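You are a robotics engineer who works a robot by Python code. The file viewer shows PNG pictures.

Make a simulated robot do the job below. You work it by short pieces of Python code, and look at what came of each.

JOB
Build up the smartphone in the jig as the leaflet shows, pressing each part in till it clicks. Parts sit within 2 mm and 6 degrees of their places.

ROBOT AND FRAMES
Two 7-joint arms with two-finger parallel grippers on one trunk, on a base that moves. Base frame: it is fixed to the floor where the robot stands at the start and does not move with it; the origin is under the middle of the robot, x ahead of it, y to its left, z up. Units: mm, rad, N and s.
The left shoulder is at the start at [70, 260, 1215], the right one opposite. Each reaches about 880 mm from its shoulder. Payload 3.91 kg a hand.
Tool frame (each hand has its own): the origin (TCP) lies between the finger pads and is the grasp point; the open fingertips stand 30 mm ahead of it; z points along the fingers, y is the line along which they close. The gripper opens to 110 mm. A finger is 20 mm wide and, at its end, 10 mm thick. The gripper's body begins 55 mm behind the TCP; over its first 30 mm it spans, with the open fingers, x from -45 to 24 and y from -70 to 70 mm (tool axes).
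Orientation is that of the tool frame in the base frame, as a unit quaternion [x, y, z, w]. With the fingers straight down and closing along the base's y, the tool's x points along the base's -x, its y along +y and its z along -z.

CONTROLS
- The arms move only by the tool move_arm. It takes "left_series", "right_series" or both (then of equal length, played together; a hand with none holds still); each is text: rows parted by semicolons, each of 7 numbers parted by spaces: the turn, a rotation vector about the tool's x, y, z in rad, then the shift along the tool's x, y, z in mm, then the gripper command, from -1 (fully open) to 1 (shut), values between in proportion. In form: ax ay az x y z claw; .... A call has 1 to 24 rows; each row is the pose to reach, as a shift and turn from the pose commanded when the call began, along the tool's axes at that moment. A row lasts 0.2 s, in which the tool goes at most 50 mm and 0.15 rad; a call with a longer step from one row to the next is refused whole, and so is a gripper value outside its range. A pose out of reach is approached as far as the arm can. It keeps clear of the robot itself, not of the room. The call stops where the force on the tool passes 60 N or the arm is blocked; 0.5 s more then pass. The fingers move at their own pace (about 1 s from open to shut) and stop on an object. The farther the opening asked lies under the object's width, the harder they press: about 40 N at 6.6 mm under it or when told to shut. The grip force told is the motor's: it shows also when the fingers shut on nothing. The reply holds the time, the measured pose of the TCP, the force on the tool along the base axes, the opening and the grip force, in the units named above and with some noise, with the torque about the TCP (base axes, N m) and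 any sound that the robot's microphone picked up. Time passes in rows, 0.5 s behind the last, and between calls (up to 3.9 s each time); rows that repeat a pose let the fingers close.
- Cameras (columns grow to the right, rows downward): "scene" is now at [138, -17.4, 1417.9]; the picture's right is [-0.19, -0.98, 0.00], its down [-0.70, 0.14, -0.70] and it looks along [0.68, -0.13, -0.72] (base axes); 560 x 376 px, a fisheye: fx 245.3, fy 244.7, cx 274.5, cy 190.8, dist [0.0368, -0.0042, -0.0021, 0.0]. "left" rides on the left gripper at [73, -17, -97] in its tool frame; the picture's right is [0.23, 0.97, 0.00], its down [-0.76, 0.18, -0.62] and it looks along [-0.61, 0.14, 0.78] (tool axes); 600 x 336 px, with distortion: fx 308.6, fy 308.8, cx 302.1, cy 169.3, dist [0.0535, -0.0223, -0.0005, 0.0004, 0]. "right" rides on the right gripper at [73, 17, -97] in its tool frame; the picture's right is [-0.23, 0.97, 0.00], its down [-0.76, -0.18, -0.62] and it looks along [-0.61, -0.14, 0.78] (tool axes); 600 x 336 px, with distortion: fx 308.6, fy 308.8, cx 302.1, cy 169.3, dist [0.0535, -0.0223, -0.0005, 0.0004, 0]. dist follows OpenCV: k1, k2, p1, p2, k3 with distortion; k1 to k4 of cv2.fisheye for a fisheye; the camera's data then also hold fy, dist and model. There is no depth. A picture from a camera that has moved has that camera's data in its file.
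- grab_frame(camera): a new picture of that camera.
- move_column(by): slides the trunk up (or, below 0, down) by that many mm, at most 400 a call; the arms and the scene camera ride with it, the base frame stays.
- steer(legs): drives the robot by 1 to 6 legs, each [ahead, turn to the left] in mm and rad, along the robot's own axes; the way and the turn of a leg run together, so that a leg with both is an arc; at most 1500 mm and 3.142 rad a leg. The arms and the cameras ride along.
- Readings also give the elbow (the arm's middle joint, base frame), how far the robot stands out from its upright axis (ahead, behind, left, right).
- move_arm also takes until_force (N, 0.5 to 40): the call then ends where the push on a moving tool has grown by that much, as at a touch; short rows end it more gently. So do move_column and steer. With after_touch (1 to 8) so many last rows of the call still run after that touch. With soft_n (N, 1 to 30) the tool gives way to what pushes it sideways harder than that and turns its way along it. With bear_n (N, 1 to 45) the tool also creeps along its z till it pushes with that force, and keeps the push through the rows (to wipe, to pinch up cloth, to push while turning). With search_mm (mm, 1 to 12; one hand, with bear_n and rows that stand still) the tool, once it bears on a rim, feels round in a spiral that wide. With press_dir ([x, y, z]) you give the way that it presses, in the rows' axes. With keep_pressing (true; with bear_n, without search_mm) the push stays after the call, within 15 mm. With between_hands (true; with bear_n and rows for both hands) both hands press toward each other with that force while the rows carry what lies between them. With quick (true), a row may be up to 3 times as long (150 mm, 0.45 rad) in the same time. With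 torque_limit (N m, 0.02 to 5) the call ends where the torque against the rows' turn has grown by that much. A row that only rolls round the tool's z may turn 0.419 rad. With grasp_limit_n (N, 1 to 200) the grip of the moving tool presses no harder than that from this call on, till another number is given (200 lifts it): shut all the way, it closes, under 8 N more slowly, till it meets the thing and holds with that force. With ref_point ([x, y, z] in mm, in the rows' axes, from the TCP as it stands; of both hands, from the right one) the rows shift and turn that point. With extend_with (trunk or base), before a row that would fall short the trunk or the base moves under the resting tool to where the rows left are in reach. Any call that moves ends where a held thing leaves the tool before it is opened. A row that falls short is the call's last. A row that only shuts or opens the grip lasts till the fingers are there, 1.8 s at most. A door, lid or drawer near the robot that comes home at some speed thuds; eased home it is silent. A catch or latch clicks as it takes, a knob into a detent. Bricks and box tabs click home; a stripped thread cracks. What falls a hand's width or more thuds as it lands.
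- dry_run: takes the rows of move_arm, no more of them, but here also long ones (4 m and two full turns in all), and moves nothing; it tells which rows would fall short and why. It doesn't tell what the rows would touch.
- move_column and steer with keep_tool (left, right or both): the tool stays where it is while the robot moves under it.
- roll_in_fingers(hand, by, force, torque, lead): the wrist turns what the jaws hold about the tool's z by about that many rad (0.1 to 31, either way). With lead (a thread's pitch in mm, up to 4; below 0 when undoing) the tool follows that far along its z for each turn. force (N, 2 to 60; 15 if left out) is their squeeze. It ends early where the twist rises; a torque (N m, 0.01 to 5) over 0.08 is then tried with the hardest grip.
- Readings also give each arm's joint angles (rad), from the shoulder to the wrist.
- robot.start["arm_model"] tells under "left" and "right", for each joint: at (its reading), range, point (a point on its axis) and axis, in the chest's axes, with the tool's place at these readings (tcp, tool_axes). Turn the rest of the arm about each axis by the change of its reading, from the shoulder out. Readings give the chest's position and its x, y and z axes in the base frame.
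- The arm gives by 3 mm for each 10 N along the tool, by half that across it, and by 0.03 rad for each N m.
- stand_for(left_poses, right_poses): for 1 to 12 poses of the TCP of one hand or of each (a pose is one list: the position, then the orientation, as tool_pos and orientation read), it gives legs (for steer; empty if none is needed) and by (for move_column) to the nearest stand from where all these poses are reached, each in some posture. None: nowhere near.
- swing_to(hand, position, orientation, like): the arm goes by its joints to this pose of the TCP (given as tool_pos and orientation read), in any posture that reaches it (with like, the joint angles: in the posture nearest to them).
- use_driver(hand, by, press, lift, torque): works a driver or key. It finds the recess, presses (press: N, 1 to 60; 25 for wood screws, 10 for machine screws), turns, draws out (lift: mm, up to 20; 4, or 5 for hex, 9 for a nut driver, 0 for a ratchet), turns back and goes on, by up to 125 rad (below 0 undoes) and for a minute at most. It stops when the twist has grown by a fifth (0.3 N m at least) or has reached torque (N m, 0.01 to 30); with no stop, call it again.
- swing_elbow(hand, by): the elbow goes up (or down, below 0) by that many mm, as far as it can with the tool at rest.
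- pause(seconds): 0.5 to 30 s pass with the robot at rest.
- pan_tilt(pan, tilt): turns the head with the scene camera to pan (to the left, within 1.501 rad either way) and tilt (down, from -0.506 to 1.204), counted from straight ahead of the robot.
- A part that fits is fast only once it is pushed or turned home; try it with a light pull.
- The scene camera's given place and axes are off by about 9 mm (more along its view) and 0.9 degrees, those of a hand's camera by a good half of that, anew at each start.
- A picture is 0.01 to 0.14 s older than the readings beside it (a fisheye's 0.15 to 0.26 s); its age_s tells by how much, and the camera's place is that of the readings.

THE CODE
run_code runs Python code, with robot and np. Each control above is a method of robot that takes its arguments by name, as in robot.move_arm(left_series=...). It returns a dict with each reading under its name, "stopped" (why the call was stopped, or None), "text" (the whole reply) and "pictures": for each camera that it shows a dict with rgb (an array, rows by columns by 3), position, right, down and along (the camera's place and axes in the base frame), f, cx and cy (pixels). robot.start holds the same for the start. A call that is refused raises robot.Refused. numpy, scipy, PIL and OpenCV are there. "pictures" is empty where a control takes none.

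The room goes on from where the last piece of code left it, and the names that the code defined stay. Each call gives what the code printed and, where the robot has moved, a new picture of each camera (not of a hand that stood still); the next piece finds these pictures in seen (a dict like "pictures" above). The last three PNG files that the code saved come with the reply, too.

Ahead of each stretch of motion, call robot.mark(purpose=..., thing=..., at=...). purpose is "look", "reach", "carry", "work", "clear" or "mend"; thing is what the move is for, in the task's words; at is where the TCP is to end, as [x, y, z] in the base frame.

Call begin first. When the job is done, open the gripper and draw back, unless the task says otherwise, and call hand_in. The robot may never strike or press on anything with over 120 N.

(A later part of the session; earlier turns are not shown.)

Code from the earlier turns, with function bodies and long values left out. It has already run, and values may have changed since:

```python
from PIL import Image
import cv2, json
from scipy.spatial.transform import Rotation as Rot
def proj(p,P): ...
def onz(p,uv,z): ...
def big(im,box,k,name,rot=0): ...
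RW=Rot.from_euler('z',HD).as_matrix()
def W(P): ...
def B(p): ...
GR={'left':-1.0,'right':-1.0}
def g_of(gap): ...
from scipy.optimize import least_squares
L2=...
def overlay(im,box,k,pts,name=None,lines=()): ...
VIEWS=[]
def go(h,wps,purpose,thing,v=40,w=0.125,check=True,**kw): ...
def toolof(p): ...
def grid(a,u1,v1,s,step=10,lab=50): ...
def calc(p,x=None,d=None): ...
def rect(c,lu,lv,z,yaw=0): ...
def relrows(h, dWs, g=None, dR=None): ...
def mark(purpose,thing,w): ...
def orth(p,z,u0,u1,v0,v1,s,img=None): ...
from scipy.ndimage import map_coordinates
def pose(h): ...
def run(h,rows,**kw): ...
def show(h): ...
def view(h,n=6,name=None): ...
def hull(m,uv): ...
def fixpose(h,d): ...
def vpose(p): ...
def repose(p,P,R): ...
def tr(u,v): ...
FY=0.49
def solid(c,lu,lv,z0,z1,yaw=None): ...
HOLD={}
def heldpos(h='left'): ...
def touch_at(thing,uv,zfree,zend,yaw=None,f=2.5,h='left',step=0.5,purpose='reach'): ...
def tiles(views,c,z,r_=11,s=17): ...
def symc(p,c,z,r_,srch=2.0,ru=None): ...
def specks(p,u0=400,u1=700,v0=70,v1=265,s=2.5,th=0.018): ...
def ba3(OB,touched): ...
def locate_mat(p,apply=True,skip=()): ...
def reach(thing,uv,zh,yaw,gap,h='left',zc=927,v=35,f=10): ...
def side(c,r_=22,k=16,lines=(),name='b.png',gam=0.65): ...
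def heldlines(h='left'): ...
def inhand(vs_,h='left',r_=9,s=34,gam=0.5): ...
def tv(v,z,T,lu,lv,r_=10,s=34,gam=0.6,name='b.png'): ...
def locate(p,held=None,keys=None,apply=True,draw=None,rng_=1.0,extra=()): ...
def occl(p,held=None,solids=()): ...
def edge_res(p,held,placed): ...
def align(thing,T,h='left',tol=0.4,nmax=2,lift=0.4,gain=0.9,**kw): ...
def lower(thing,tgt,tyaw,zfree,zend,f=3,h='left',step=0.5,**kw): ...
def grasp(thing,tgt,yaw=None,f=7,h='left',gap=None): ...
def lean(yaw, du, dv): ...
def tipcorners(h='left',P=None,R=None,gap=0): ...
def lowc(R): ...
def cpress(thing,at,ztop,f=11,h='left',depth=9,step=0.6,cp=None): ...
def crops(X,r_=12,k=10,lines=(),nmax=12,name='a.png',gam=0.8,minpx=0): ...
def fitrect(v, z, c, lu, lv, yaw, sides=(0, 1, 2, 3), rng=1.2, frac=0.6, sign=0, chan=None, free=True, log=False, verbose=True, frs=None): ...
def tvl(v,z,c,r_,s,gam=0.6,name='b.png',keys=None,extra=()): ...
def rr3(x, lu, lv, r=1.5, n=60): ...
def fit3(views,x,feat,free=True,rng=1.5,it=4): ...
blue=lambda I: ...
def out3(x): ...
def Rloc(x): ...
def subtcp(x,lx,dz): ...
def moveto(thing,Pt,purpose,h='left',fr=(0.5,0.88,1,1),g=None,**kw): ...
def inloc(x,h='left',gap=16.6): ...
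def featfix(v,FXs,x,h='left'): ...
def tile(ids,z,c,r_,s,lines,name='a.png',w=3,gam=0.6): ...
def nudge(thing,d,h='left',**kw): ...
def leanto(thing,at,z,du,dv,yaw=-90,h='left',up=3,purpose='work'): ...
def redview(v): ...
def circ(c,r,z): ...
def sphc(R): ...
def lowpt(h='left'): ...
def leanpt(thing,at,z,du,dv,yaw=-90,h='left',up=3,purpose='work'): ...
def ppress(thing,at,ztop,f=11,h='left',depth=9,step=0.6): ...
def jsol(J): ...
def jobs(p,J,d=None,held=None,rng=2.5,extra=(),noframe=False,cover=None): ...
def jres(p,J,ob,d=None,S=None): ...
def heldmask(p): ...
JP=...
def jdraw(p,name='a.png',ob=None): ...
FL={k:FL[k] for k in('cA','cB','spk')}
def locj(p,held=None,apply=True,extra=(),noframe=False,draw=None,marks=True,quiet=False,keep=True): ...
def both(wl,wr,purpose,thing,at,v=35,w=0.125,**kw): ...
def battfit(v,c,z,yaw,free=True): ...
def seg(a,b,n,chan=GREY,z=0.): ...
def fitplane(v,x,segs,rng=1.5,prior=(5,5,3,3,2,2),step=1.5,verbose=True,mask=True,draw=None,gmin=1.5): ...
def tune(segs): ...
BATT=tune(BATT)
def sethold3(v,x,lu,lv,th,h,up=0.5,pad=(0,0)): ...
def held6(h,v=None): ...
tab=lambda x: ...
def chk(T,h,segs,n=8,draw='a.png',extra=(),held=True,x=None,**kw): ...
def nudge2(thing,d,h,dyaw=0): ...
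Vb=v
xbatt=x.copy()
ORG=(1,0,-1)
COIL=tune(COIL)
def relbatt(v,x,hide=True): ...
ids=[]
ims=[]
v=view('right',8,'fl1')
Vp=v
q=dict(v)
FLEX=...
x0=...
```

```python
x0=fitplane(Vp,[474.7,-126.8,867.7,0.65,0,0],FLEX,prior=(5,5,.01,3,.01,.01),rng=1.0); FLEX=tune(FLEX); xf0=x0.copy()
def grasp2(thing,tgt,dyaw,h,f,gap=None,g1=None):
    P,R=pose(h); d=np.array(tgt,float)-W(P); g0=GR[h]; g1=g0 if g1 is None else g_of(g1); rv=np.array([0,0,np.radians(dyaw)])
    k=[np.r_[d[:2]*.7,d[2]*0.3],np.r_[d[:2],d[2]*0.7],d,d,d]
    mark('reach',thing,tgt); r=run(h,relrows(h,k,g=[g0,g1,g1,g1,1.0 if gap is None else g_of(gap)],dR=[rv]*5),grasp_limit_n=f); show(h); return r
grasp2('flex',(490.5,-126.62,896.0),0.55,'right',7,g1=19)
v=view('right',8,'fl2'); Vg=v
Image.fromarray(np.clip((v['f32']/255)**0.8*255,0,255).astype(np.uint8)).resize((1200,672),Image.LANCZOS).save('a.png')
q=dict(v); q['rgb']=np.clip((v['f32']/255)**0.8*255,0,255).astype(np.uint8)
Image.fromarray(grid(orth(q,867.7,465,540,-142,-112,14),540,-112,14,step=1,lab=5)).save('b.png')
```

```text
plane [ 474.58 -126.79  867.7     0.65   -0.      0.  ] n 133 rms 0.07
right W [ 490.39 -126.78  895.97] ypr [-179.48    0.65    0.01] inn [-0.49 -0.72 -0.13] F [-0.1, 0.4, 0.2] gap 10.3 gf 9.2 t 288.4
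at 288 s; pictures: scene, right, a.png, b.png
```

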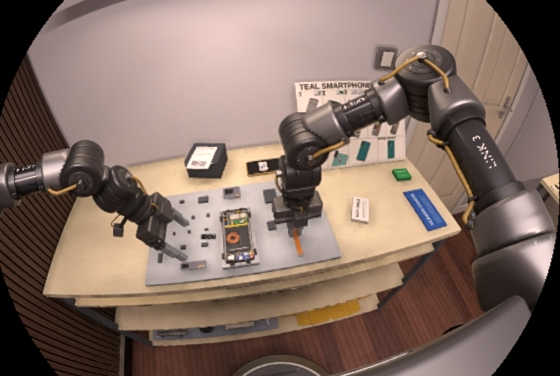

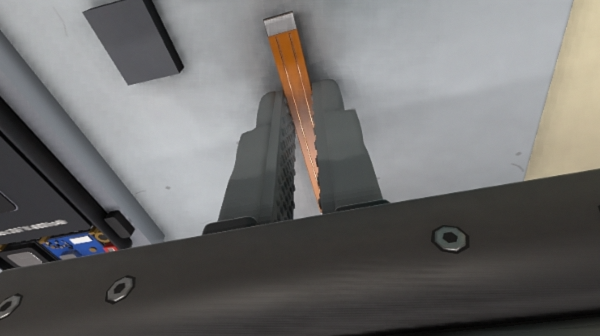

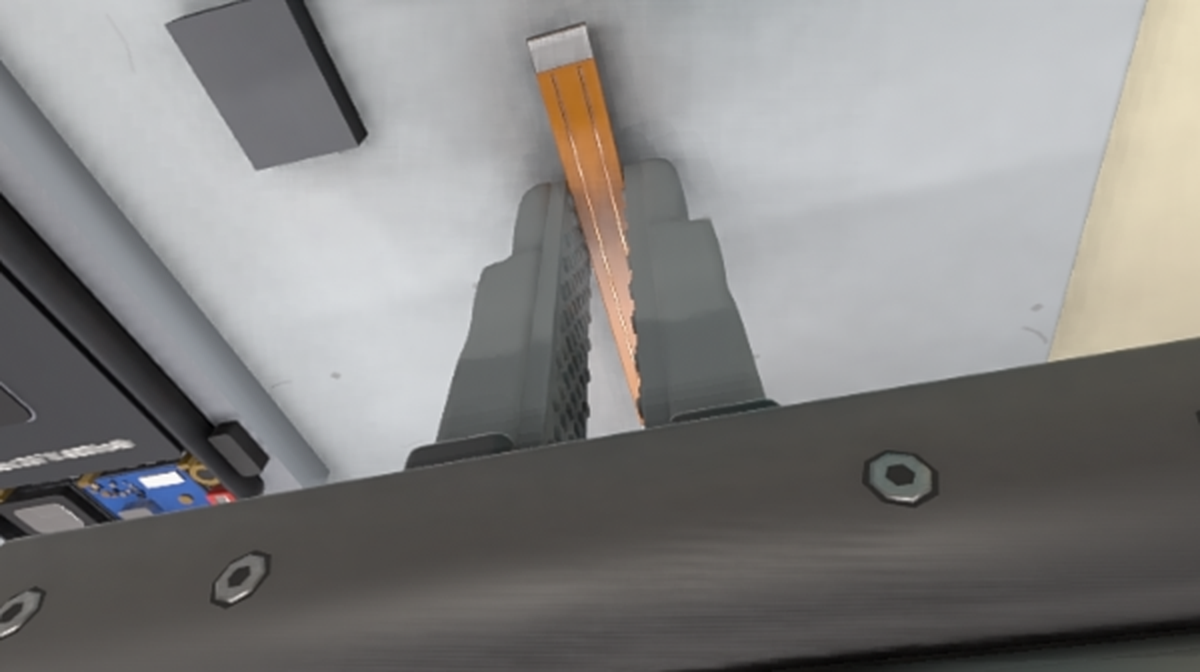

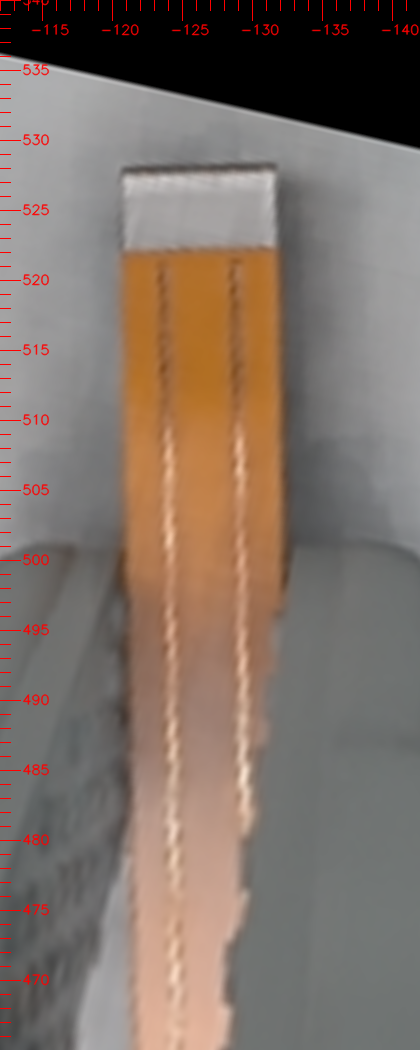

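```python
print([ (s[0],s[1]) for s in FLEX])
FL2=[seg((-30,5.63),(-2,5.63),(0,1),ORG),seg((28,5.63),(46,5.63),(0,1),ORG),seg((28,-5.63),(46,-5.63),(0,-1),ORG),seg((48.2,-4),(48.2,4),(1,0),ORG)]
xg=fitplane(Vg,[474.2,-126.8,868,0.65,0,0],FL2,prior=(5,5,.7,3,.2,.2),rng=1.0,mask=False,step=1.0); print(fitplane.res)
sethold3(Vg,xg,108,11.3,2.2,'right'); print(held6('right'))
T=np.array([(547.58+444.92)/2,(7.5+6.45)/2]); FYF=np.degrees(np.arctan2(7.5-6.45,102.66)); print(T,FYF)
P,R=pose('right'); dy=FYF-held6('right')[3]; Rt=RW@Rot.from_euler('z',dy,degrees=True).as_matrix()@RW.T@R
Pt=B([*T,889.5])-Rt@HOLD['right']['c']; p=W(P); pt=W(Pt); n=(pt-p)[:2]/np.linalg.norm((pt-p)[:2])
go('right',[(B([*p[:2],916]),None,None),(B([*(p[:2]+n*12),926]),None,None),(B([*(pt[:2]-n*12),926]),Rt,None),(Pt,None,None)],'carry','flex',v=35)
v=view('right',8); locj(v,HOLD['right']['box'],draw='a.png'); show('right')
x=fitplane(v,held6('right'),FL2,prior=(5,5,.3,3,.1,.1),rng=1.0,mask=False,step=1.0); print(held6('right'),'err',x[:2]-T,x[3]-FYF)
```

```text
[(array([-45.  ,   5.63,   0.  ]), array([45.  ,  5.63,  0.  ])), (array([-45.  ,  -5.63,   0.  ]), array([45.  , -5.63,  0.  ])), (array([-48.38,  -4.  ,   0.  ]), array([-48.38,   4.  ,   0.  ])), (array([-53.7,  -4. ,   0. ]), array([-53.7,   4. ,   0. ])), (array([48.3,  3. ,  0. ]), array([48.3,  4.5,  0. ]))]
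plane [ 473.87 -126.98  867.59    0.83    0.05    0.01] n 76 rms 0.03
{np.int64(0): (np.float64(0.01), 29), np.int64(1): (np.float64(-0.01), 19), np.int64(2): (np.float64(-0.01), 19), np.int64(3): (np.float64(-0.0), 9)}
in hand [-16.84   0.04  28.19] rel yaw 180.30
[ 473.87 -126.98  867.59    0.83    0.05    0.01]
[496.25   6.97] 0.5859971830068428
right W [513.07   6.07 917.89] ypr [-179.9     0.4    -0.01] inn [ 0.46 -1.57  0.01] F [-0.5, -0.6, -0.3] gap 10.3 gf 9.1 t 290.4 
jig fix n 22 marks 0 rms 0.19 d [-0.84  0.61 -1.78] [-0.01  0.04 -0.12] sd [0.22 0.16 0.3 ]
right W [512.22   6.68 916.11] ypr [179.99   0.36  -0.01] inn [ 0.46 -1.57  0.01] F [-0.5, -0.6, -0.3] gap 10.3 gf 9.1 t 290.4 
plane [495.87   6.54 889.04   0.21   0.32   0.03] n 76 rms 0.04
[495.56   6.65 887.81   0.29   0.33   0.02] err [-0.38 -0.44] -0.38025236424543474
at 290 s; pictures: scene, right, a.png
```

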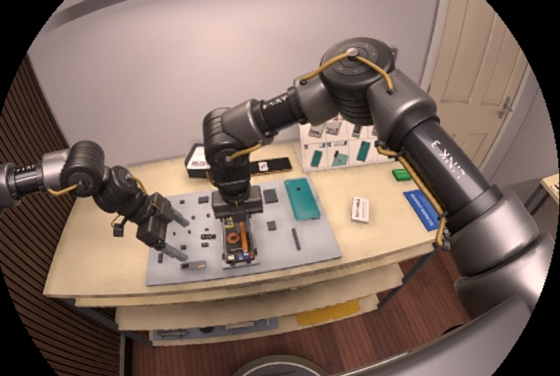

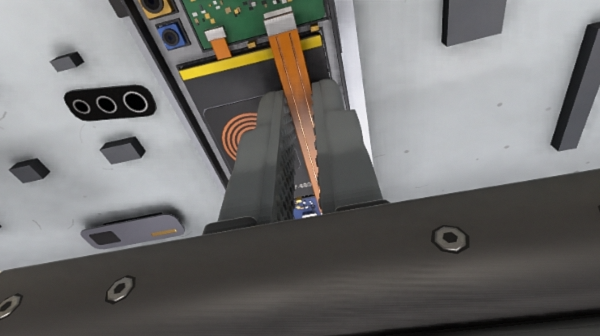

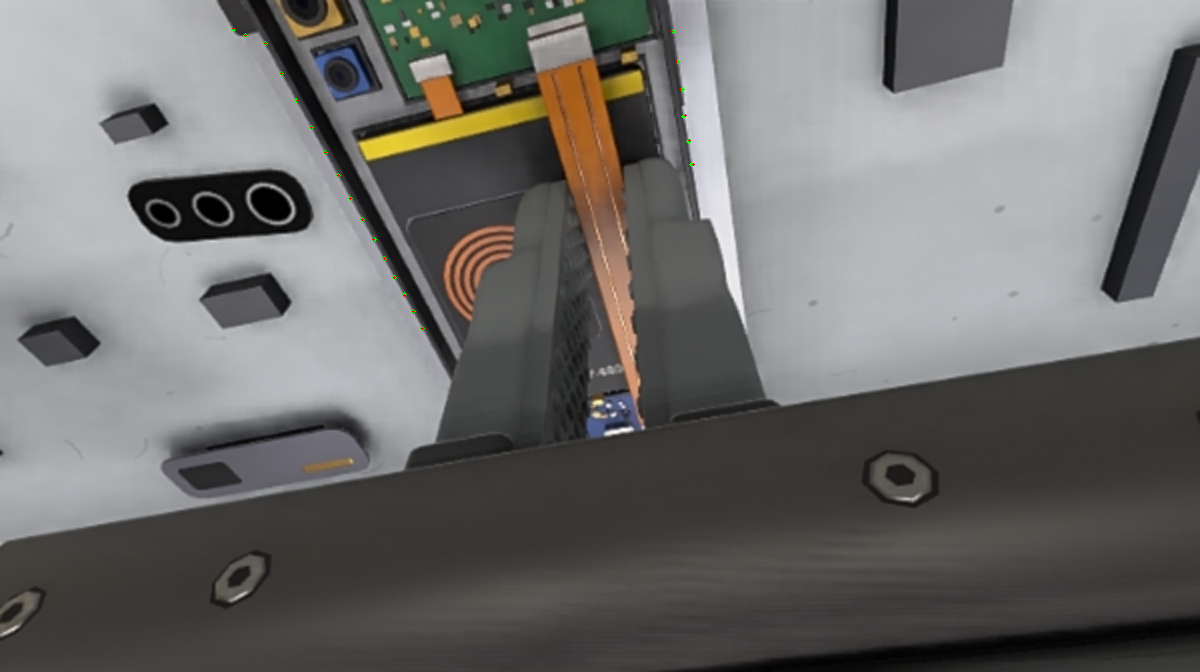

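```python
def eobs(v,cam,x,segs,m,rng,step=1.5,gmin=3):
    R=Rloc(x); ob=[]; os_=np.arange(-rng-.2,rng+.21,.05); cache=v.setdefault('_ch',{})
    for a,b,n,ch in segs:
        I=cache.get(tuple(ch))
        if I is None: I=cache[tuple(ch)]=cv2.GaussianBlur((v['f32']@ch).astype(np.float32),(0,0),0.5)
        L=np.linalg.norm(b-a); t=(b-a)/L
        for s in (np.linspace(0,L,int(L/step)+1) if L>1.5 else [L/2]):
            q=a+t*s; P=(q+os_[:,None,None]*n+np.linspace(-.5,.5,3)[None,:,None]*t).reshape(-1,3)@R.T+x[:3]; uv=proj(cam,P)
            if uv.min()<2 or uv[:,0].max()>597 or uv[:,1].max()>333: continue
            u0=uv[len(uv)//2]
            if m[int(u0[1]),int(u0[0])]: continue
            g=-np.gradient(map_coordinates(I,[uv[:,1],uv[:,0]],order=3,prefilter=False).reshape(len(os_),3).mean(1))*20; j=g.argmax()
            if j<2 or j>len(g)-3 or g[j]<gmin: continue
            w=np.clip(g-0.6*g[j],0,None)*(abs(os_-os_[j])<0.7); X=q@R.T+x[:3]; u=proj(cam,[X+R@n*(w*os_).sum()/w.sum()])[0]
            tt=proj(cam,[X+R@t])[0]-proj(cam,[X])[0]; tt/=np.linalg.norm(tt); ob.append((X,u,np.array([tt[1],-tt[0]])))
    return ob
MODELS={}
def locm(p,held=None,apply=True,extra=(),noframe=False,draw=None,rng0=4.0,models=None):
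    p.pop('d',None); d=np.zeros(6); m=occl(p,held,()); models=MODELS if models is None else models
    for it,rng in enumerate((rng0,2.0,1.5)):
        ob=jobs(p,JP,d,held,rng,extra,noframe); lm=[]; q=dict(p); q['d']=d; cam=calc(q); mx=m.copy()
        for e in extra: hull(mx,proj(cam,e))
        eo=[]
        for k,(x,segs) in models.items():
            if it>0 or len(segs)<12: eo+=eobs(p,cam,np.array(x,float),segs,mx,1.8 if it==0 else 0.8)
        if it>0:
            for k,(c,rv,ru) in FL.items():
                uv=proj(cam,rect(c,2*ru,2*rv,c[2]))
                if uv.min()<3 or uv[:,0].max()>596 or uv[:,1].max()>332 or mx[uv[:,1].astype(int),uv[:,0].astype(int)].any(): continue
                o=symc(q,c[:2],c[2],rv,srch=0.8,ru=ru)
                if o is not None and o[1]<0.08: lm.append((c,o[2]))
        S=jsol(JP); w=np.array([0.6 if o[0]==0 else 0.45 for o in ob])
        if eo: EX=np.array([o[0] for o in eo]); EU=np.array([o[1] for o in eo]); EN=np.array([o[2] for o in eo])
        def f(x):
            r=[x[:3]/1.2,x[3:]/np.radians([.1,.1,.25])]; c=calc(p,None,x)
            if ob: r.append(jres(p,JP,ob,x,S)/w)
            if eo: r.append(((proj(c,EX)-EU)*EN).sum(1)/0.4)
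            if lm: r.append(((proj(c,[l[0] for l in lm])-np.array([l[1] for l in lm]))/0.2).ravel())
            return np.concatenate(r)
        s=least_squares(f,d,x_scale=[1,1,1,.005,.005,.005],loss='soft_l1'); d=s.x
    sd=np.sqrt(np.diag(np.linalg.inv(s.jac.T@s.jac))); print('fix: jig',len(ob),'edges',len(eo),'marks',len(lm),'rms %.2f'%(np.median(abs(s.fun[6:]))*1.48*.45),'d',d[:3],np.degrees(d[3:]),'sd',sd[:3]); p['d']=d
    if draw:
        jdraw(p,draw,ob); a=np.array(Image.open(draw))
        for o in eo: cv2.circle(a,tuple(np.round(o[1]*2+.5).astype(int)),1,(0,255,255),-1)
        Image.fromarray(a).save(draw)
    if apply: fixpose(p['hand'],d)
    return d
vb=[p for p in VIEWS if p['hand']=='right' and abs(W(toolof(p)[0])[1]-34.5)<2 and p['gap']<1][-1]
xbatt=fitplane(vb,xbatt,[BATT[i] for i in (2,3,4,8)]+[seg((-15,-7.7),(15,-7.7),(0,-1))],prior=(2,.5,.3,.1,.01,.01),rng=1.0); xbatt[4:]=0
xcoil=fitplane(vb,[496.2,34.9,880.1,0.6,0,0],COIL[3::2],prior=(2,2,.3,.01,.01,.01),rng=0.8)
MODELS['batt']=(xbatt,[BATT[i] for i in (2,3,4,8)]); MODELS['coil']=(xcoil,COIL[3:])
FL.pop('cB',None)
P,R=vpose(v); repose(v,P,R)
locm(v,HOLD['right']['box'],draw='a.png'); x=held6('right'); print(x,'err',x[:2]-T,x[3]-FYF)
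```

```text
plane [495.86  23.69 878.86   0.59  -0.03   0.16] n 90 rms 0.03
plane [496.42  34.6  880.09   0.6   -0.     0.  ] n 13 rms 0.01
fix: jig 22 edges 51 marks 0 rms 0.10 d [ 0.88 -0.18  0.16] [0.02 0.07 0.19] sd [0.12 0.13 0.27]
[496.41   6.42 888.     0.48   0.4    0.04] err [ 0.16 -0.55] -0.10983024924712304
at 290 s; pictures: a.png
```

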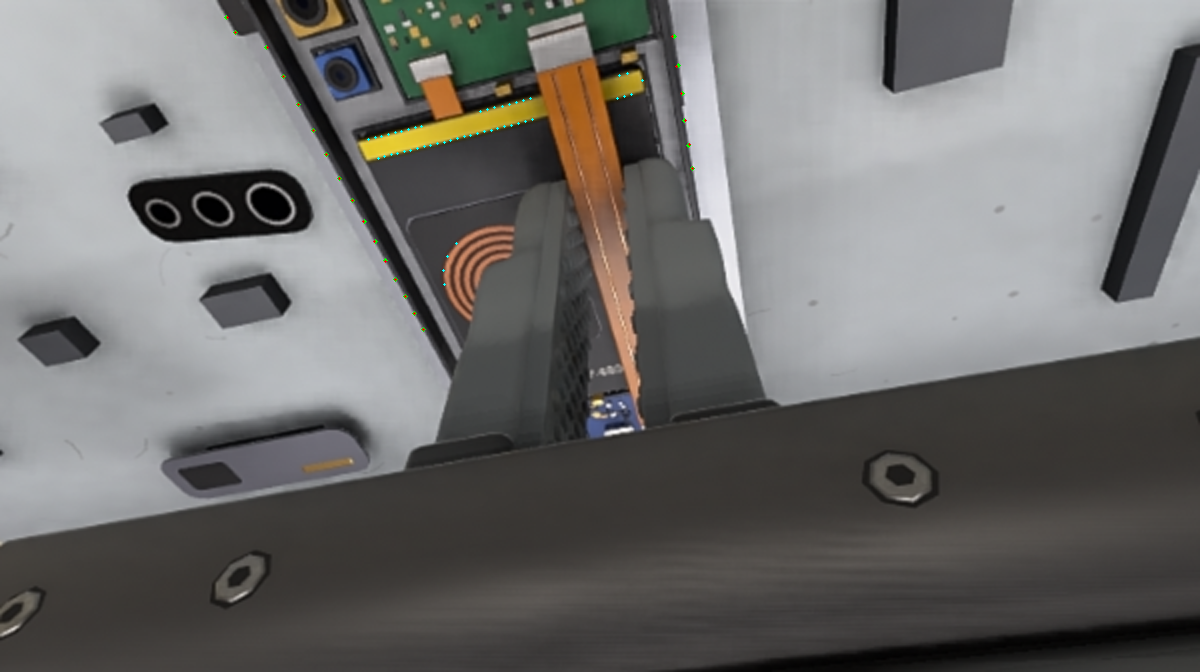

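```python
lower('flex',T+[0,-0.1],heldpos('right')[1],881.8,877.0,f=2.2,h='right')
v=view('right',8); locm(v,HOLD['right']['box']); show('right'); x=held6('right'); print(x,'err',x[:2]-T,x[3]-FYF)
c=calc(v); im=np.clip((v['f32']/255)**0.8*255,0,255).astype(np.uint8)
overlay(im,(235,0,335,60),10,[],'a.png',lines=[proj(c,rect((547.58,7.5),4.1,11.1,877.65,FY)),proj(c,rect((547.58,7.5),5.5,11.2,x[2],FY))])
vl=view('left',10); locj(vl,apply=False); c=calc(vl)
overlay(np.clip((vl['f32']/255)**0.6*255,0,255).astype(np.uint8),(210,135,390,215),7,[],'b.png',lines=[proj(c,rect(T,107.4,11.2,x[2],FYF))])
```

```text
right W [513.06   7.13 909.84] ypr [-179.87    0.28   -0.03] inn [0.59 0.87 0.27] F [0.2, 0.5, -0.1] gap 10.3 gf 9.5 t 292.9 STOP stopped in row 10 (right hand): the force on the tool change
fix: jig 21 edges 49 marks 0 rms 0.11 d [ 0.19  0.83 -0.33] [0.01 0.05 0.1 ] sd [0.11 0.13 0.26]
right W [513.25   7.96 909.51] ypr [-179.77    0.23   -0.04] inn [0.59 0.87 0.27] F [0.2, 0.5, -0.1] gap 10.3 gf 9.5 t 292.9 STOP stopped in row 10 (right hand): the force on the tool change
[496.52   7.87 881.25   0.53   0.47   0.06] err [0.27 0.89] -0.05464617158050289
jig fix n 71 marks 1 rms 0.25 d [-0.38  0.04  0.7 ] [ 0.23 -0.02  0.06] sd [0.4  0.54 0.61]
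at 293 s; pictures: scene, right, a.png, b.png
```

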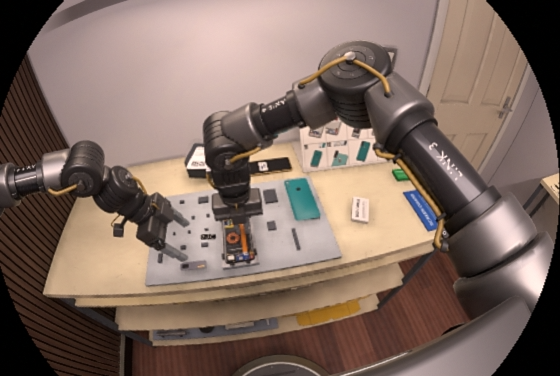

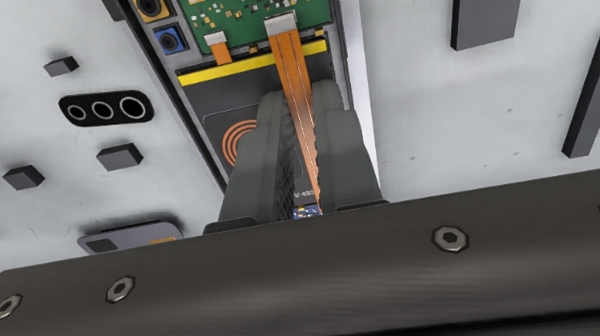

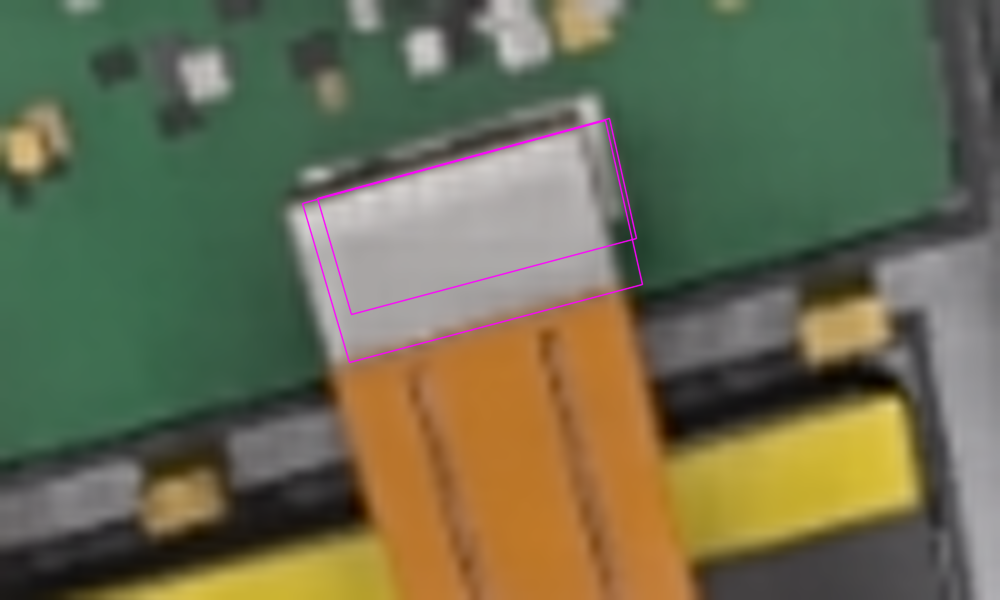

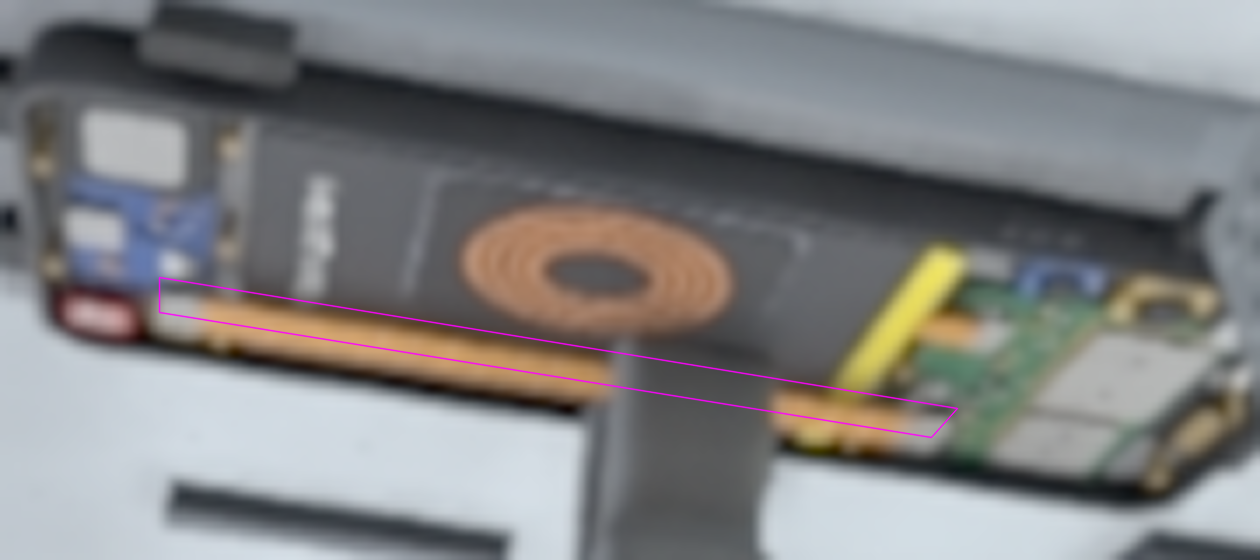

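```python
nudge2('flex',(0.0,-0.85,0.2),'right')
v=view('right',8); locm(v,HOLD['right']['box']); show('right'); x=held6('right'); print(x,'err',x[:2]-T,x[3]-FYF)
c=calc(v); im=np.clip((v['f32']/255)**0.8*255,0,255).astype(np.uint8)
overlay(im,(235,0,335,60),10,[],'a.png',lines=[proj(c,rect((547.58,7.5),4.1,11.1,877.65,FY))])
```

```text
fix: jig 21 edges 50 marks 0 rms 0.11 d [-0.05  0.32 -0.22] [0.01 0.05 0.07] sd [0.11 0.13 0.26]
right W [513.23   7.46 909.55] ypr [-179.76    0.18   -0.06] inn [0.21 0.17 0.39] F [-0.5, -0.1, -0.2] gap 10.3 gf 8.7 t 293.4 
[496.48   7.38 881.31   0.55   0.52   0.08] err [0.23 0.4 ] -0.039264766851354604
at 293 s; pictures: scene, a.png
```

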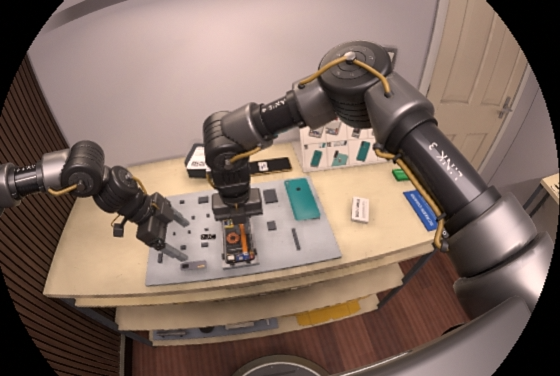

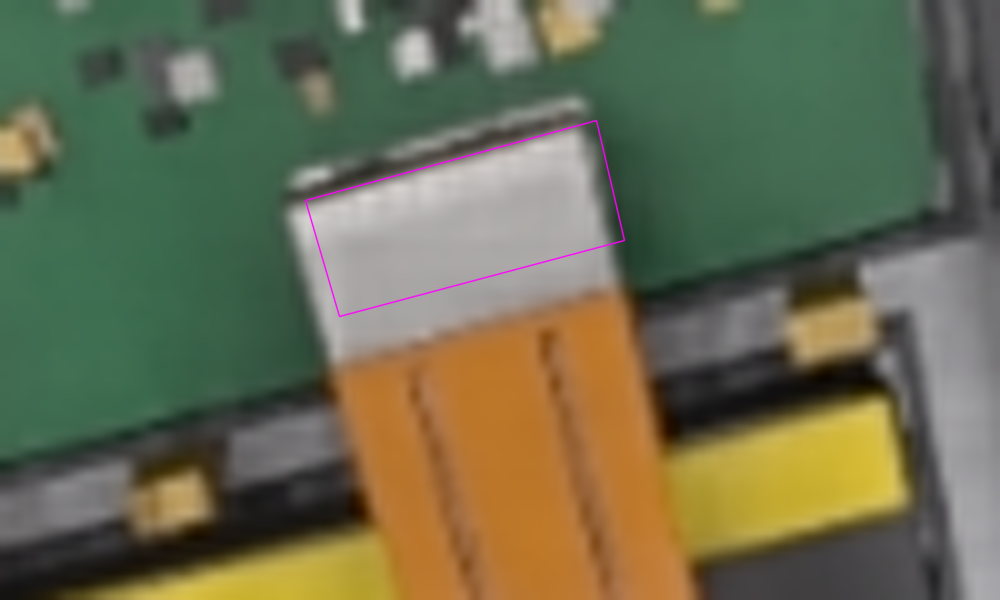

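```python
h='right'; P,R=pose(h); p=W(P); g1=g_of(15); d=np.array([500,5.0])-p[:2]
k=[[0,0,0],[0,0,2.5],[0,0,7],[*(d*.4),10],[*(d*.85),10],[*d,10]]; gs=[g1,g1,g1,g_of(22),g_of(24),g_of(24)]
mark('clear','flex',[*(p[:2]+d),p[2]+10]); run(h,relrows(h,k,g=gs))
v=view('right',8); locm(v,extra=[solid(T,108,12,879,881.5)]); show('right')
FL3=[seg((-45,5.63),(46,5.63),(0,1),ORG),seg((-45,-5.63),(46,-5.63),(0,-1),ORG),seg((-48.3,-4),(-48.3,4),(-1,0),ORG),seg((48.2,-4),(48.2,4),(1,0),ORG)]
x=fitplane(v,[*T,881,FYF,0,0],FL3,prior=(3,3,.5,3,.3,.1),rng=1.2,draw='a.png'); print(fitplane.res,'err',x[:2]-T,x[3]-FYF)
vl=view('left',10); locj(vl,apply=False); c=calc(vl)
overlay(np.clip((vl['f32']/255)**0.6*255,0,255).astype(np.uint8),(210,135,390,215),7,[],'b.png',lines=[proj(c,rect(T,107.4,11.2,881,FYF))])
```

```text
fix: jig 16 edges 60 marks 0 rms 0.11 d [-0.18 -0.44  0.05] [-0.01  0.04  0.06] sd [0.1  0.13 0.27]
right W [500.09   4.38 919.82] ypr [-179.76    0.14   -0.07] inn [ 1.19 -0.77  0.95] F [0.2, -0.3, -0.2] gap 24.4 gf 0.1 t 295.2 
plane [496.13   7.24 880.61   1.43   0.03  -0.01] n 48 rms 0.43
{np.int64(0): (np.float64(-0.12), 21), np.int64(1): (np.float64(-0.05), 23), np.int64(2): (np.float64(-0.02), 4)} err [-0.12  0.26] 0.8476312259162629
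jig fix n 71 marks 1 rms 0.29 d [-0.15  0.13  0.72] [ 0.22 -0.02  0.03] sd [0.41 0.54 0.61]
at 295 s; pictures: scene, right, a.png, b.png
```

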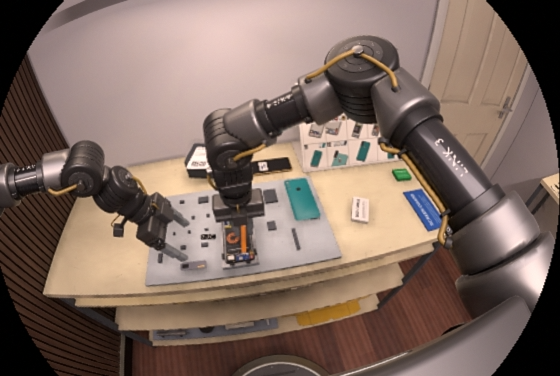

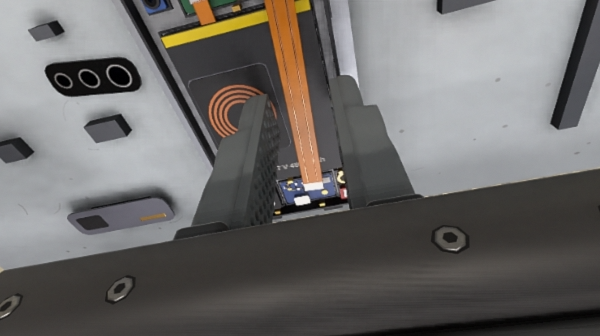

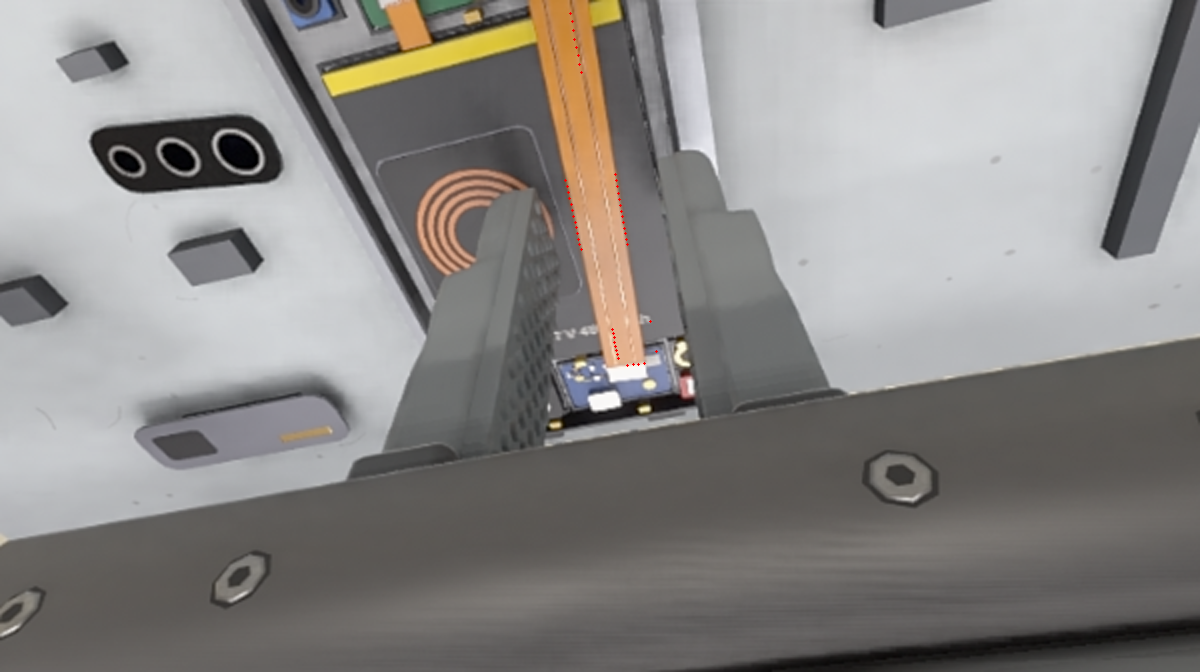

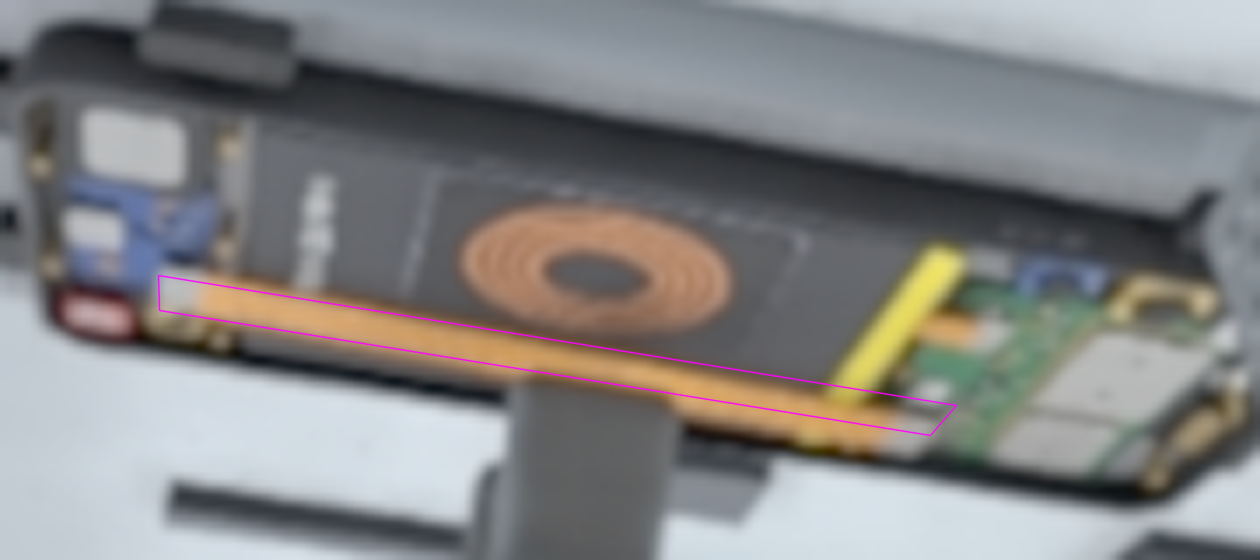

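```python
q=dict(v); q['rgb']=np.clip((v['f32']/255)**0.7*255,0,255).astype(np.uint8)
def ortho(q,z,u0,u1,v0,v1,s,lines=(),lab=5):
    a=grid(orth(q,z,u0,u1,v0,v1,s),u1,v1,s,step=1,lab=lab).copy()
    for L in lines: cv2.polylines(a,[np.round(np.c_[(v1-L[:,1])*s-.5,(u1-L[:,0])*s-.5]*8).astype(np.int32)],False,(255,0,255),1,cv2.LINE_AA,3)
    return a
Image.fromarray(ortho(q,880.6,425,555,-18,32,10,[rect(T,107.4,11.2,881,FYF)])).save('a.png')
x=fitplane(v,[496.2,7.3,880.7,-3,0,0],FL3,prior=(3,3,.5,3,.3,.1),rng=2.0,draw='b.png'); print(fitplane.res,'err',x[:2]-T,x[3]-FYF)
```

```text
Traceback (most recent call last):
  File "code32", line 3, in calc
    o=cal(p,x); d=p.get('d') if d is None else d
  File "code21", line 14, in cal
    h=p['hand']; x=MX[h] if x is None else x; P,R=toolof(p); t,Rc=NOM[h]
                                                  ~~~~~~^^^
  File "code21", line 11, in toolof
    t,Rc=NOM[p['hand']]; R=Rof(p)@Rc.T; return p['position']-R@t,R
                           ~~~^^^
  File "code2", line 6, in Rof
    U,S,Vt=np.linalg.svd(R); return U@Vt
           ~~~~~~~~~~~~~^^^
RecursionError: maximum recursion depth exceeded
at 295 s; pictures: none, as the robot has not moved
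```

```python
def ortho(p,z,x0,x1,y0,y1,s,interp=cv2.INTER_CUBIC):
    xs=x1-(np.arange(int((x1-x0)*s))+.5)/s; ys=y1-(np.arange(int((y1-y0)*s))+.5)/s
    X,Y=np.meshgrid(xs,ys,indexing='ij')
    uv=proj(p,np.c_[X.ravel(),Y.ravel(),np.full(X.size,z)]).reshape(X.shape+(2,)).astype(np.float32)
    return cv2.remap(p['rgb'],uv[...,0],uv[...,1],interp)
def flat(p,z,u0,u1,v0,v1,s,lines=(),lab=5,gam=0.7,name=None):
    q=dict(p); q['rgb']=np.clip((p['f32']/255)**gam*255,0,255).astype(np.uint8)
    a=grid(orth(q,z,u0,u1,v0,v1,s),u1,v1,s,step=1,lab=lab).copy()
    for L in lines: cv2.polylines(a,[np.round(np.c_[(v1-L[:,1])*s-.5,(u1-L[:,0])*s-.5]*8).astype(np.int32)],False,(255,0,255),1,cv2.LINE_AA,3)
    if name: Image.fromarray(a).save(name)
    return a
_=flat(v,880.6,425,555,-18,32,10,[rect(T,107.4,11.2,881,FYF)],name='a.png')
x=fitplane(v,[496.2,7.3,880.7,-3,0,0],FL3,prior=(3,3,.5,3,.3,.1),rng=2.0,draw='b.png'); print(fitplane.res,'err',x[:2]-T,x[3]-FYF)
```

```text
plane [497.72   6.9  881.69  -3.92   0.83   0.  ] n 121 rms 0.05
{np.int64(0): (np.float64(0.0), 58), np.int64(1): (np.float64(0.01), 57), np.int64(2): (np.float64(-0.0), 6)} err [ 1.47 -0.07] -4.503918351302544
at 295 s; pictures: a.png, b.png
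```

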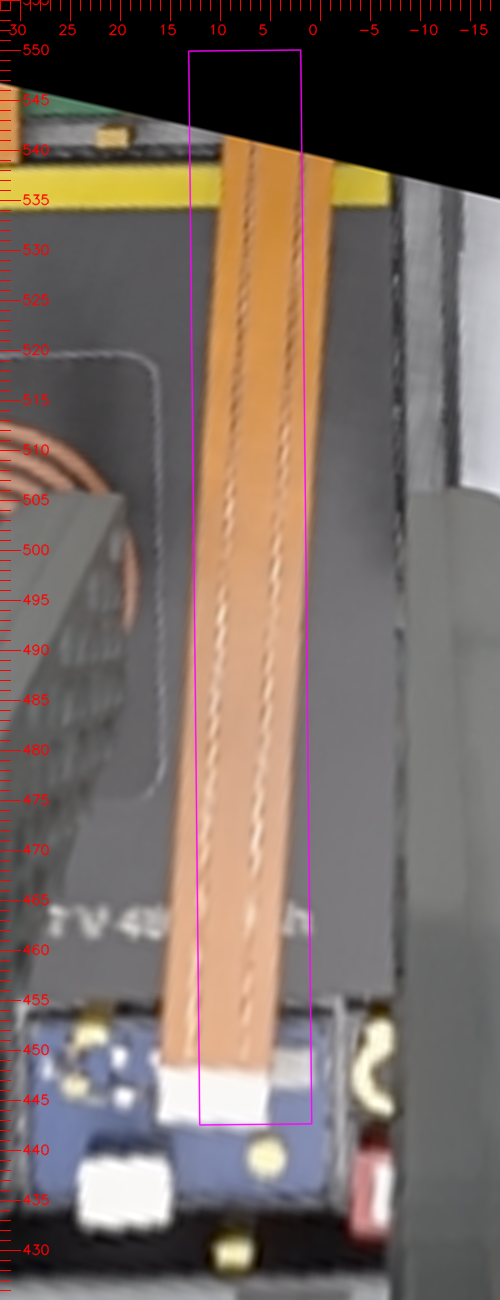

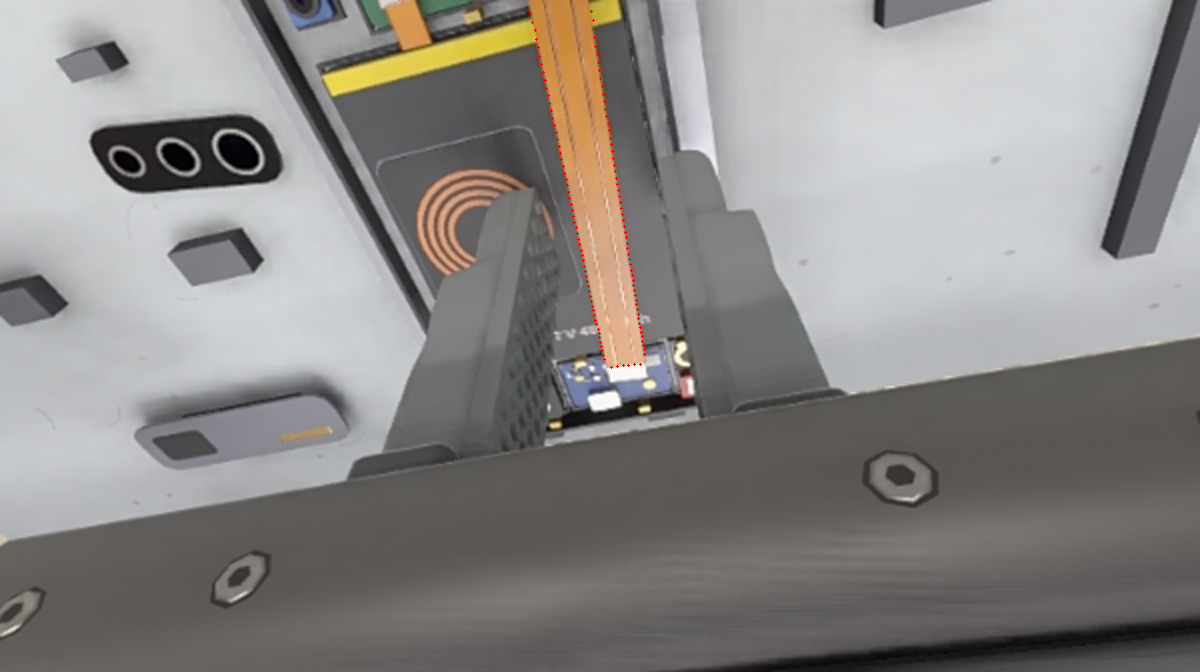

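```python
touch_at('flex',(496.3,6.75),881.8,877.0,f=2.2,h='right',purpose='mend')
v=view('right',8); locm(v,extra=[solid(T,108,20,879,881.5)]); show('right')
x=fitplane(v,[496.5,6.9,881,-3.9,0,0],FL3,prior=(3,3,.5,3,.3,.1),rng=1.5,draw='b.png'); print(fitplane.res,'err',x[:2]-T,x[3]-FYF)
```

```text
right W [496.37   6.51 911.46] ypr [-179.82    0.14   -0.07] inn [ 0.36 -1.17  0.12] F [0.1, -0.3, 0.8] gap 24.4 gf 0.0 t 297.2 STOP stopped in row 7 (right hand): the force on the tool changed
fix: jig 17 edges 52 marks 0 rms 0.11 d [-0.07  0.24  0.08] [-0.02  0.05  0.04] sd [0.09 0.12 0.24]
right W [496.3    6.75 911.54] ypr [-179.79    0.1    -0.05] inn [ 0.36 -1.17  0.12] F [0.1, -0.3, 0.8] gap 24.4 gf 0.0 t 297.2 STOP stopped in row 7 (right hand): the force on the tool changed
plane [497.53   6.94 881.52  -3.93   0.8   -0.01] n 116 rms 0.03
{np.int64(0): (np.float64(0.0), 55), np.int64(1): (np.float64(0.0), 55), np.int64(2): (np.float64(0.0), 6)} err [ 1.28 -0.04] -4.514289933032684
at 297 s; pictures: scene, right, b.png
```

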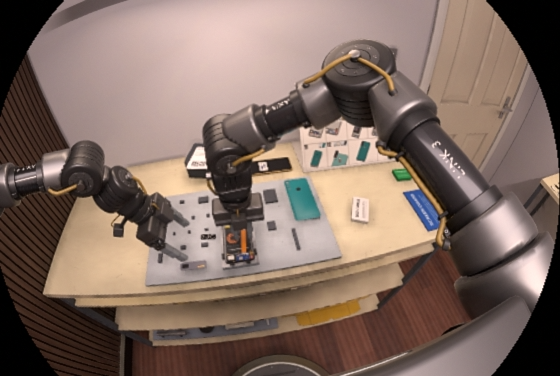

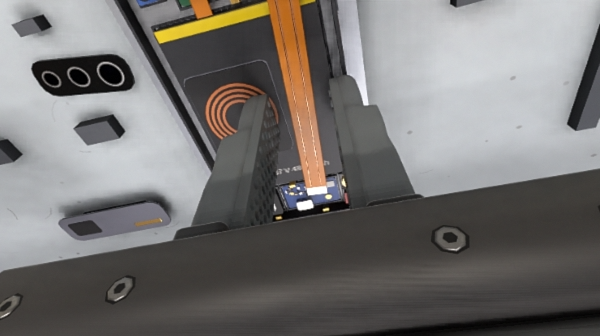

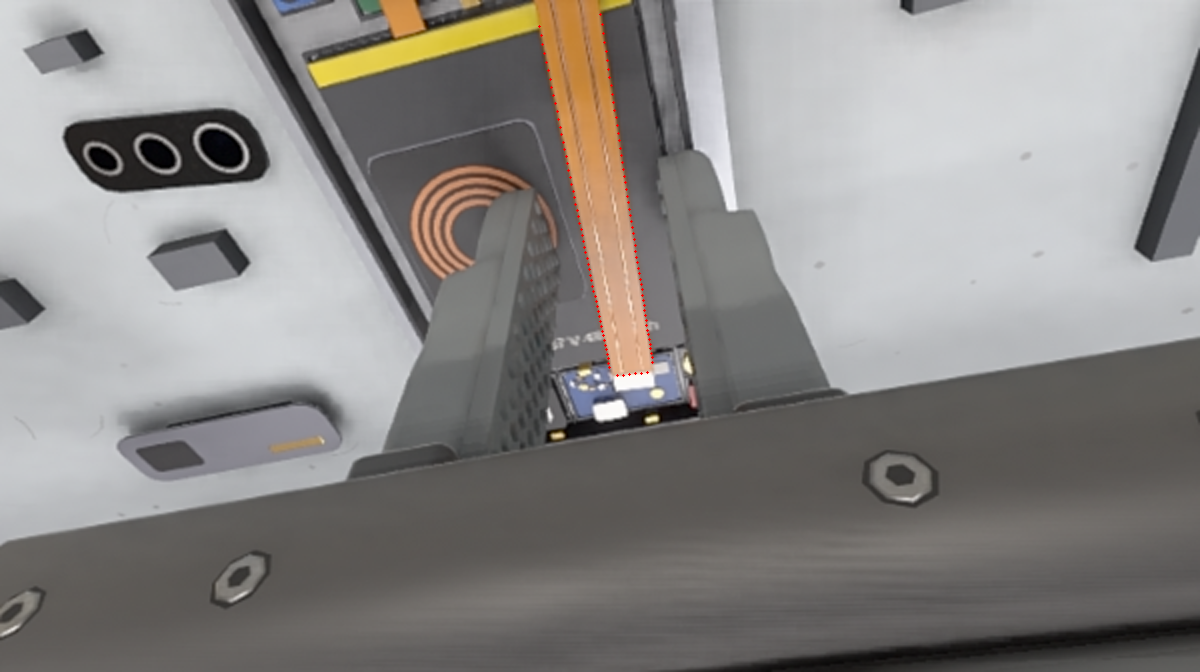

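```python
h='right'; g1=g_of(14.0); mark('mend','flex',W(pose(h)[0])+[0,0.2,-1.7])
k=[[0,0.2,0.5],[0,0.2,0.5],[0,0.2,0.5]]+[[0,0.2,z] for z in np.arange(0,-4.6,-0.45)]
r=run(h,relrows(h,k,g=[g1]*len(k)),until_force=2.2)
v=view('right',8); locm(v,extra=[solid(T,108,20,879,881.5)]); show('right')
x=fitplane(v,[496.5,6.9,881,-3.9,0,0],FL3[:2],prior=(.1,3,.5,3,.3,.1),rng=1.5,draw='b.png'); print(fitplane.res,'err',x[:2]-T,x[3]-FYF)
```

```text
fix: jig 19 edges 55 marks 0 rms 0.16 d [-0.11  0.1  -0.56] [-0.03  0.05  0.13] sd [0.09 0.11 0.21]
right W [496.12   7.1  910.34] ypr [-179.73    0.09   -0.01] inn [-0.4   0.29 -0.02] F [-0.5, -0.2, 1.3] gap 15.2 gf 0.3 t 300.4 STOP stopped in row 8 (right hand): the force on the tool changed
plane [496.5    7.04 880.78  -4.04   0.07  -0.  ] n 58 rms 0.03
{np.int64(0): (np.float64(-0.0), 40), np.int64(1): (np.float64(-0.01), 18)} err [0.25 0.07] -4.624829440539378
at 300 s; pictures: scene, right, b.png
```

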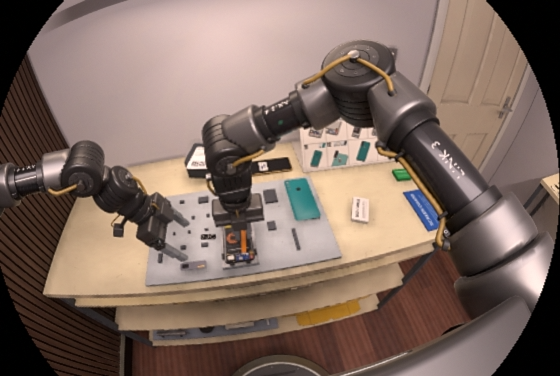

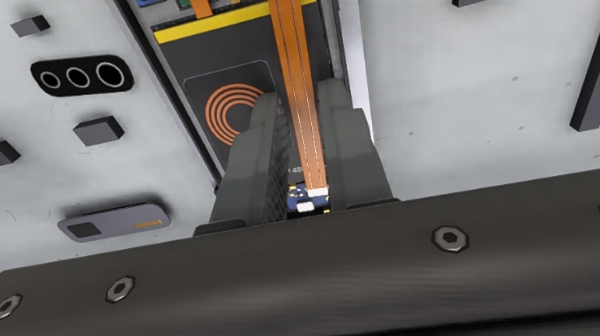

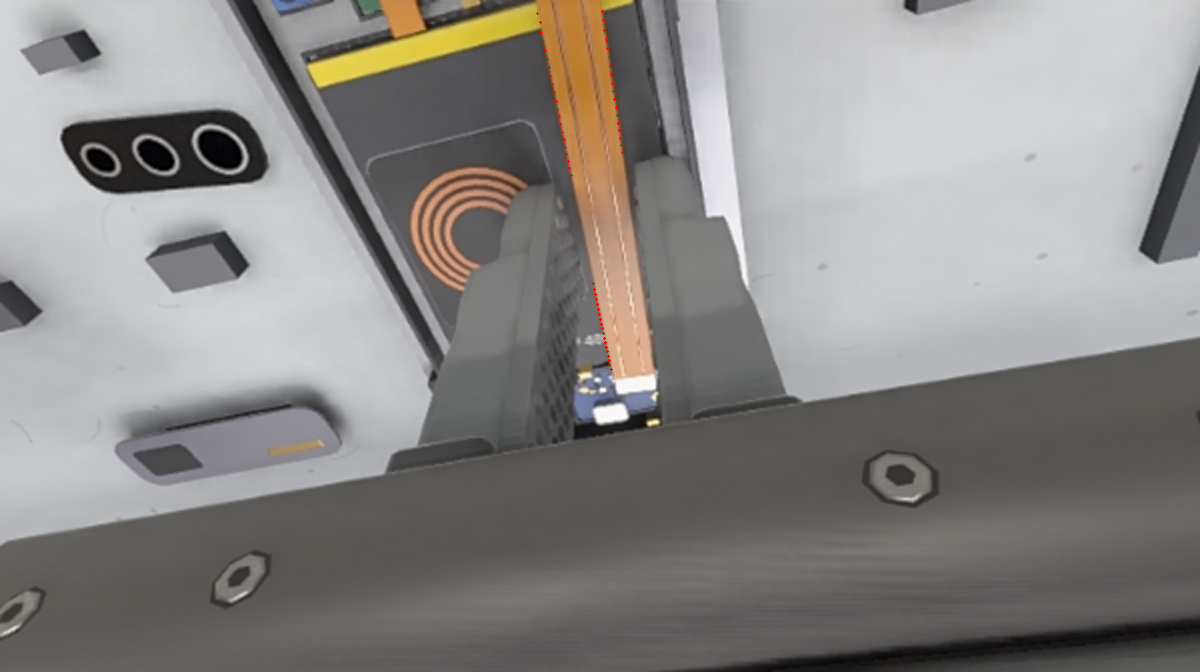

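```python
h='right'; mark('mend','flex',W(pose(h)[0]))
r=run(h,relrows(h,[[0,0,0],[0,0,0]],g=[g_of(9.6)]*2),grasp_limit_n=3)
v=view('right',8); locm(v,extra=[solid(T,108,20,879,881.5)]); show('right')
x=fitplane(v,[496.5,7.0,881,0,0,0],[seg((-40,5.63),(-18,5.63),(0,1),ORG),seg((12,5.63),(40,5.63),(0,1),ORG),seg((12,-5.63),(40,-5.63),(0,-1),ORG)],prior=(.1,3,.5,3,.3,.1),rng=2.0,mask=False,draw='b.png'); print(fitplane.res,'err',x[:2]-T,x[3]-FYF)
```

```text
fix: jig 20 edges 59 marks 0 rms 0.15 d [ 0.29 -0.01 -0.11] [-0.03  0.04  0.06] sd [0.09 0.11 0.21]
right W [496.42   7.12 910.32] ypr [-179.75    0.09    0.02] inn [0.08 0.17 0.51] F [0.1, 0.4, 0.3] gap 10.5 gf 9.1 t 300.9 
plane [496.5    7.11 880.93   0.03   0.07  -0.  ] n 51 rms 0.03
{np.int64(0): (np.float64(0.01), 15), np.int64(1): (np.float64(-0.01), 18), np.int64(2): (np.float64(-0.0), 18)} err [0.25 0.14] -0.5555594971538583
at 301 s; pictures: scene, right, b.png
```

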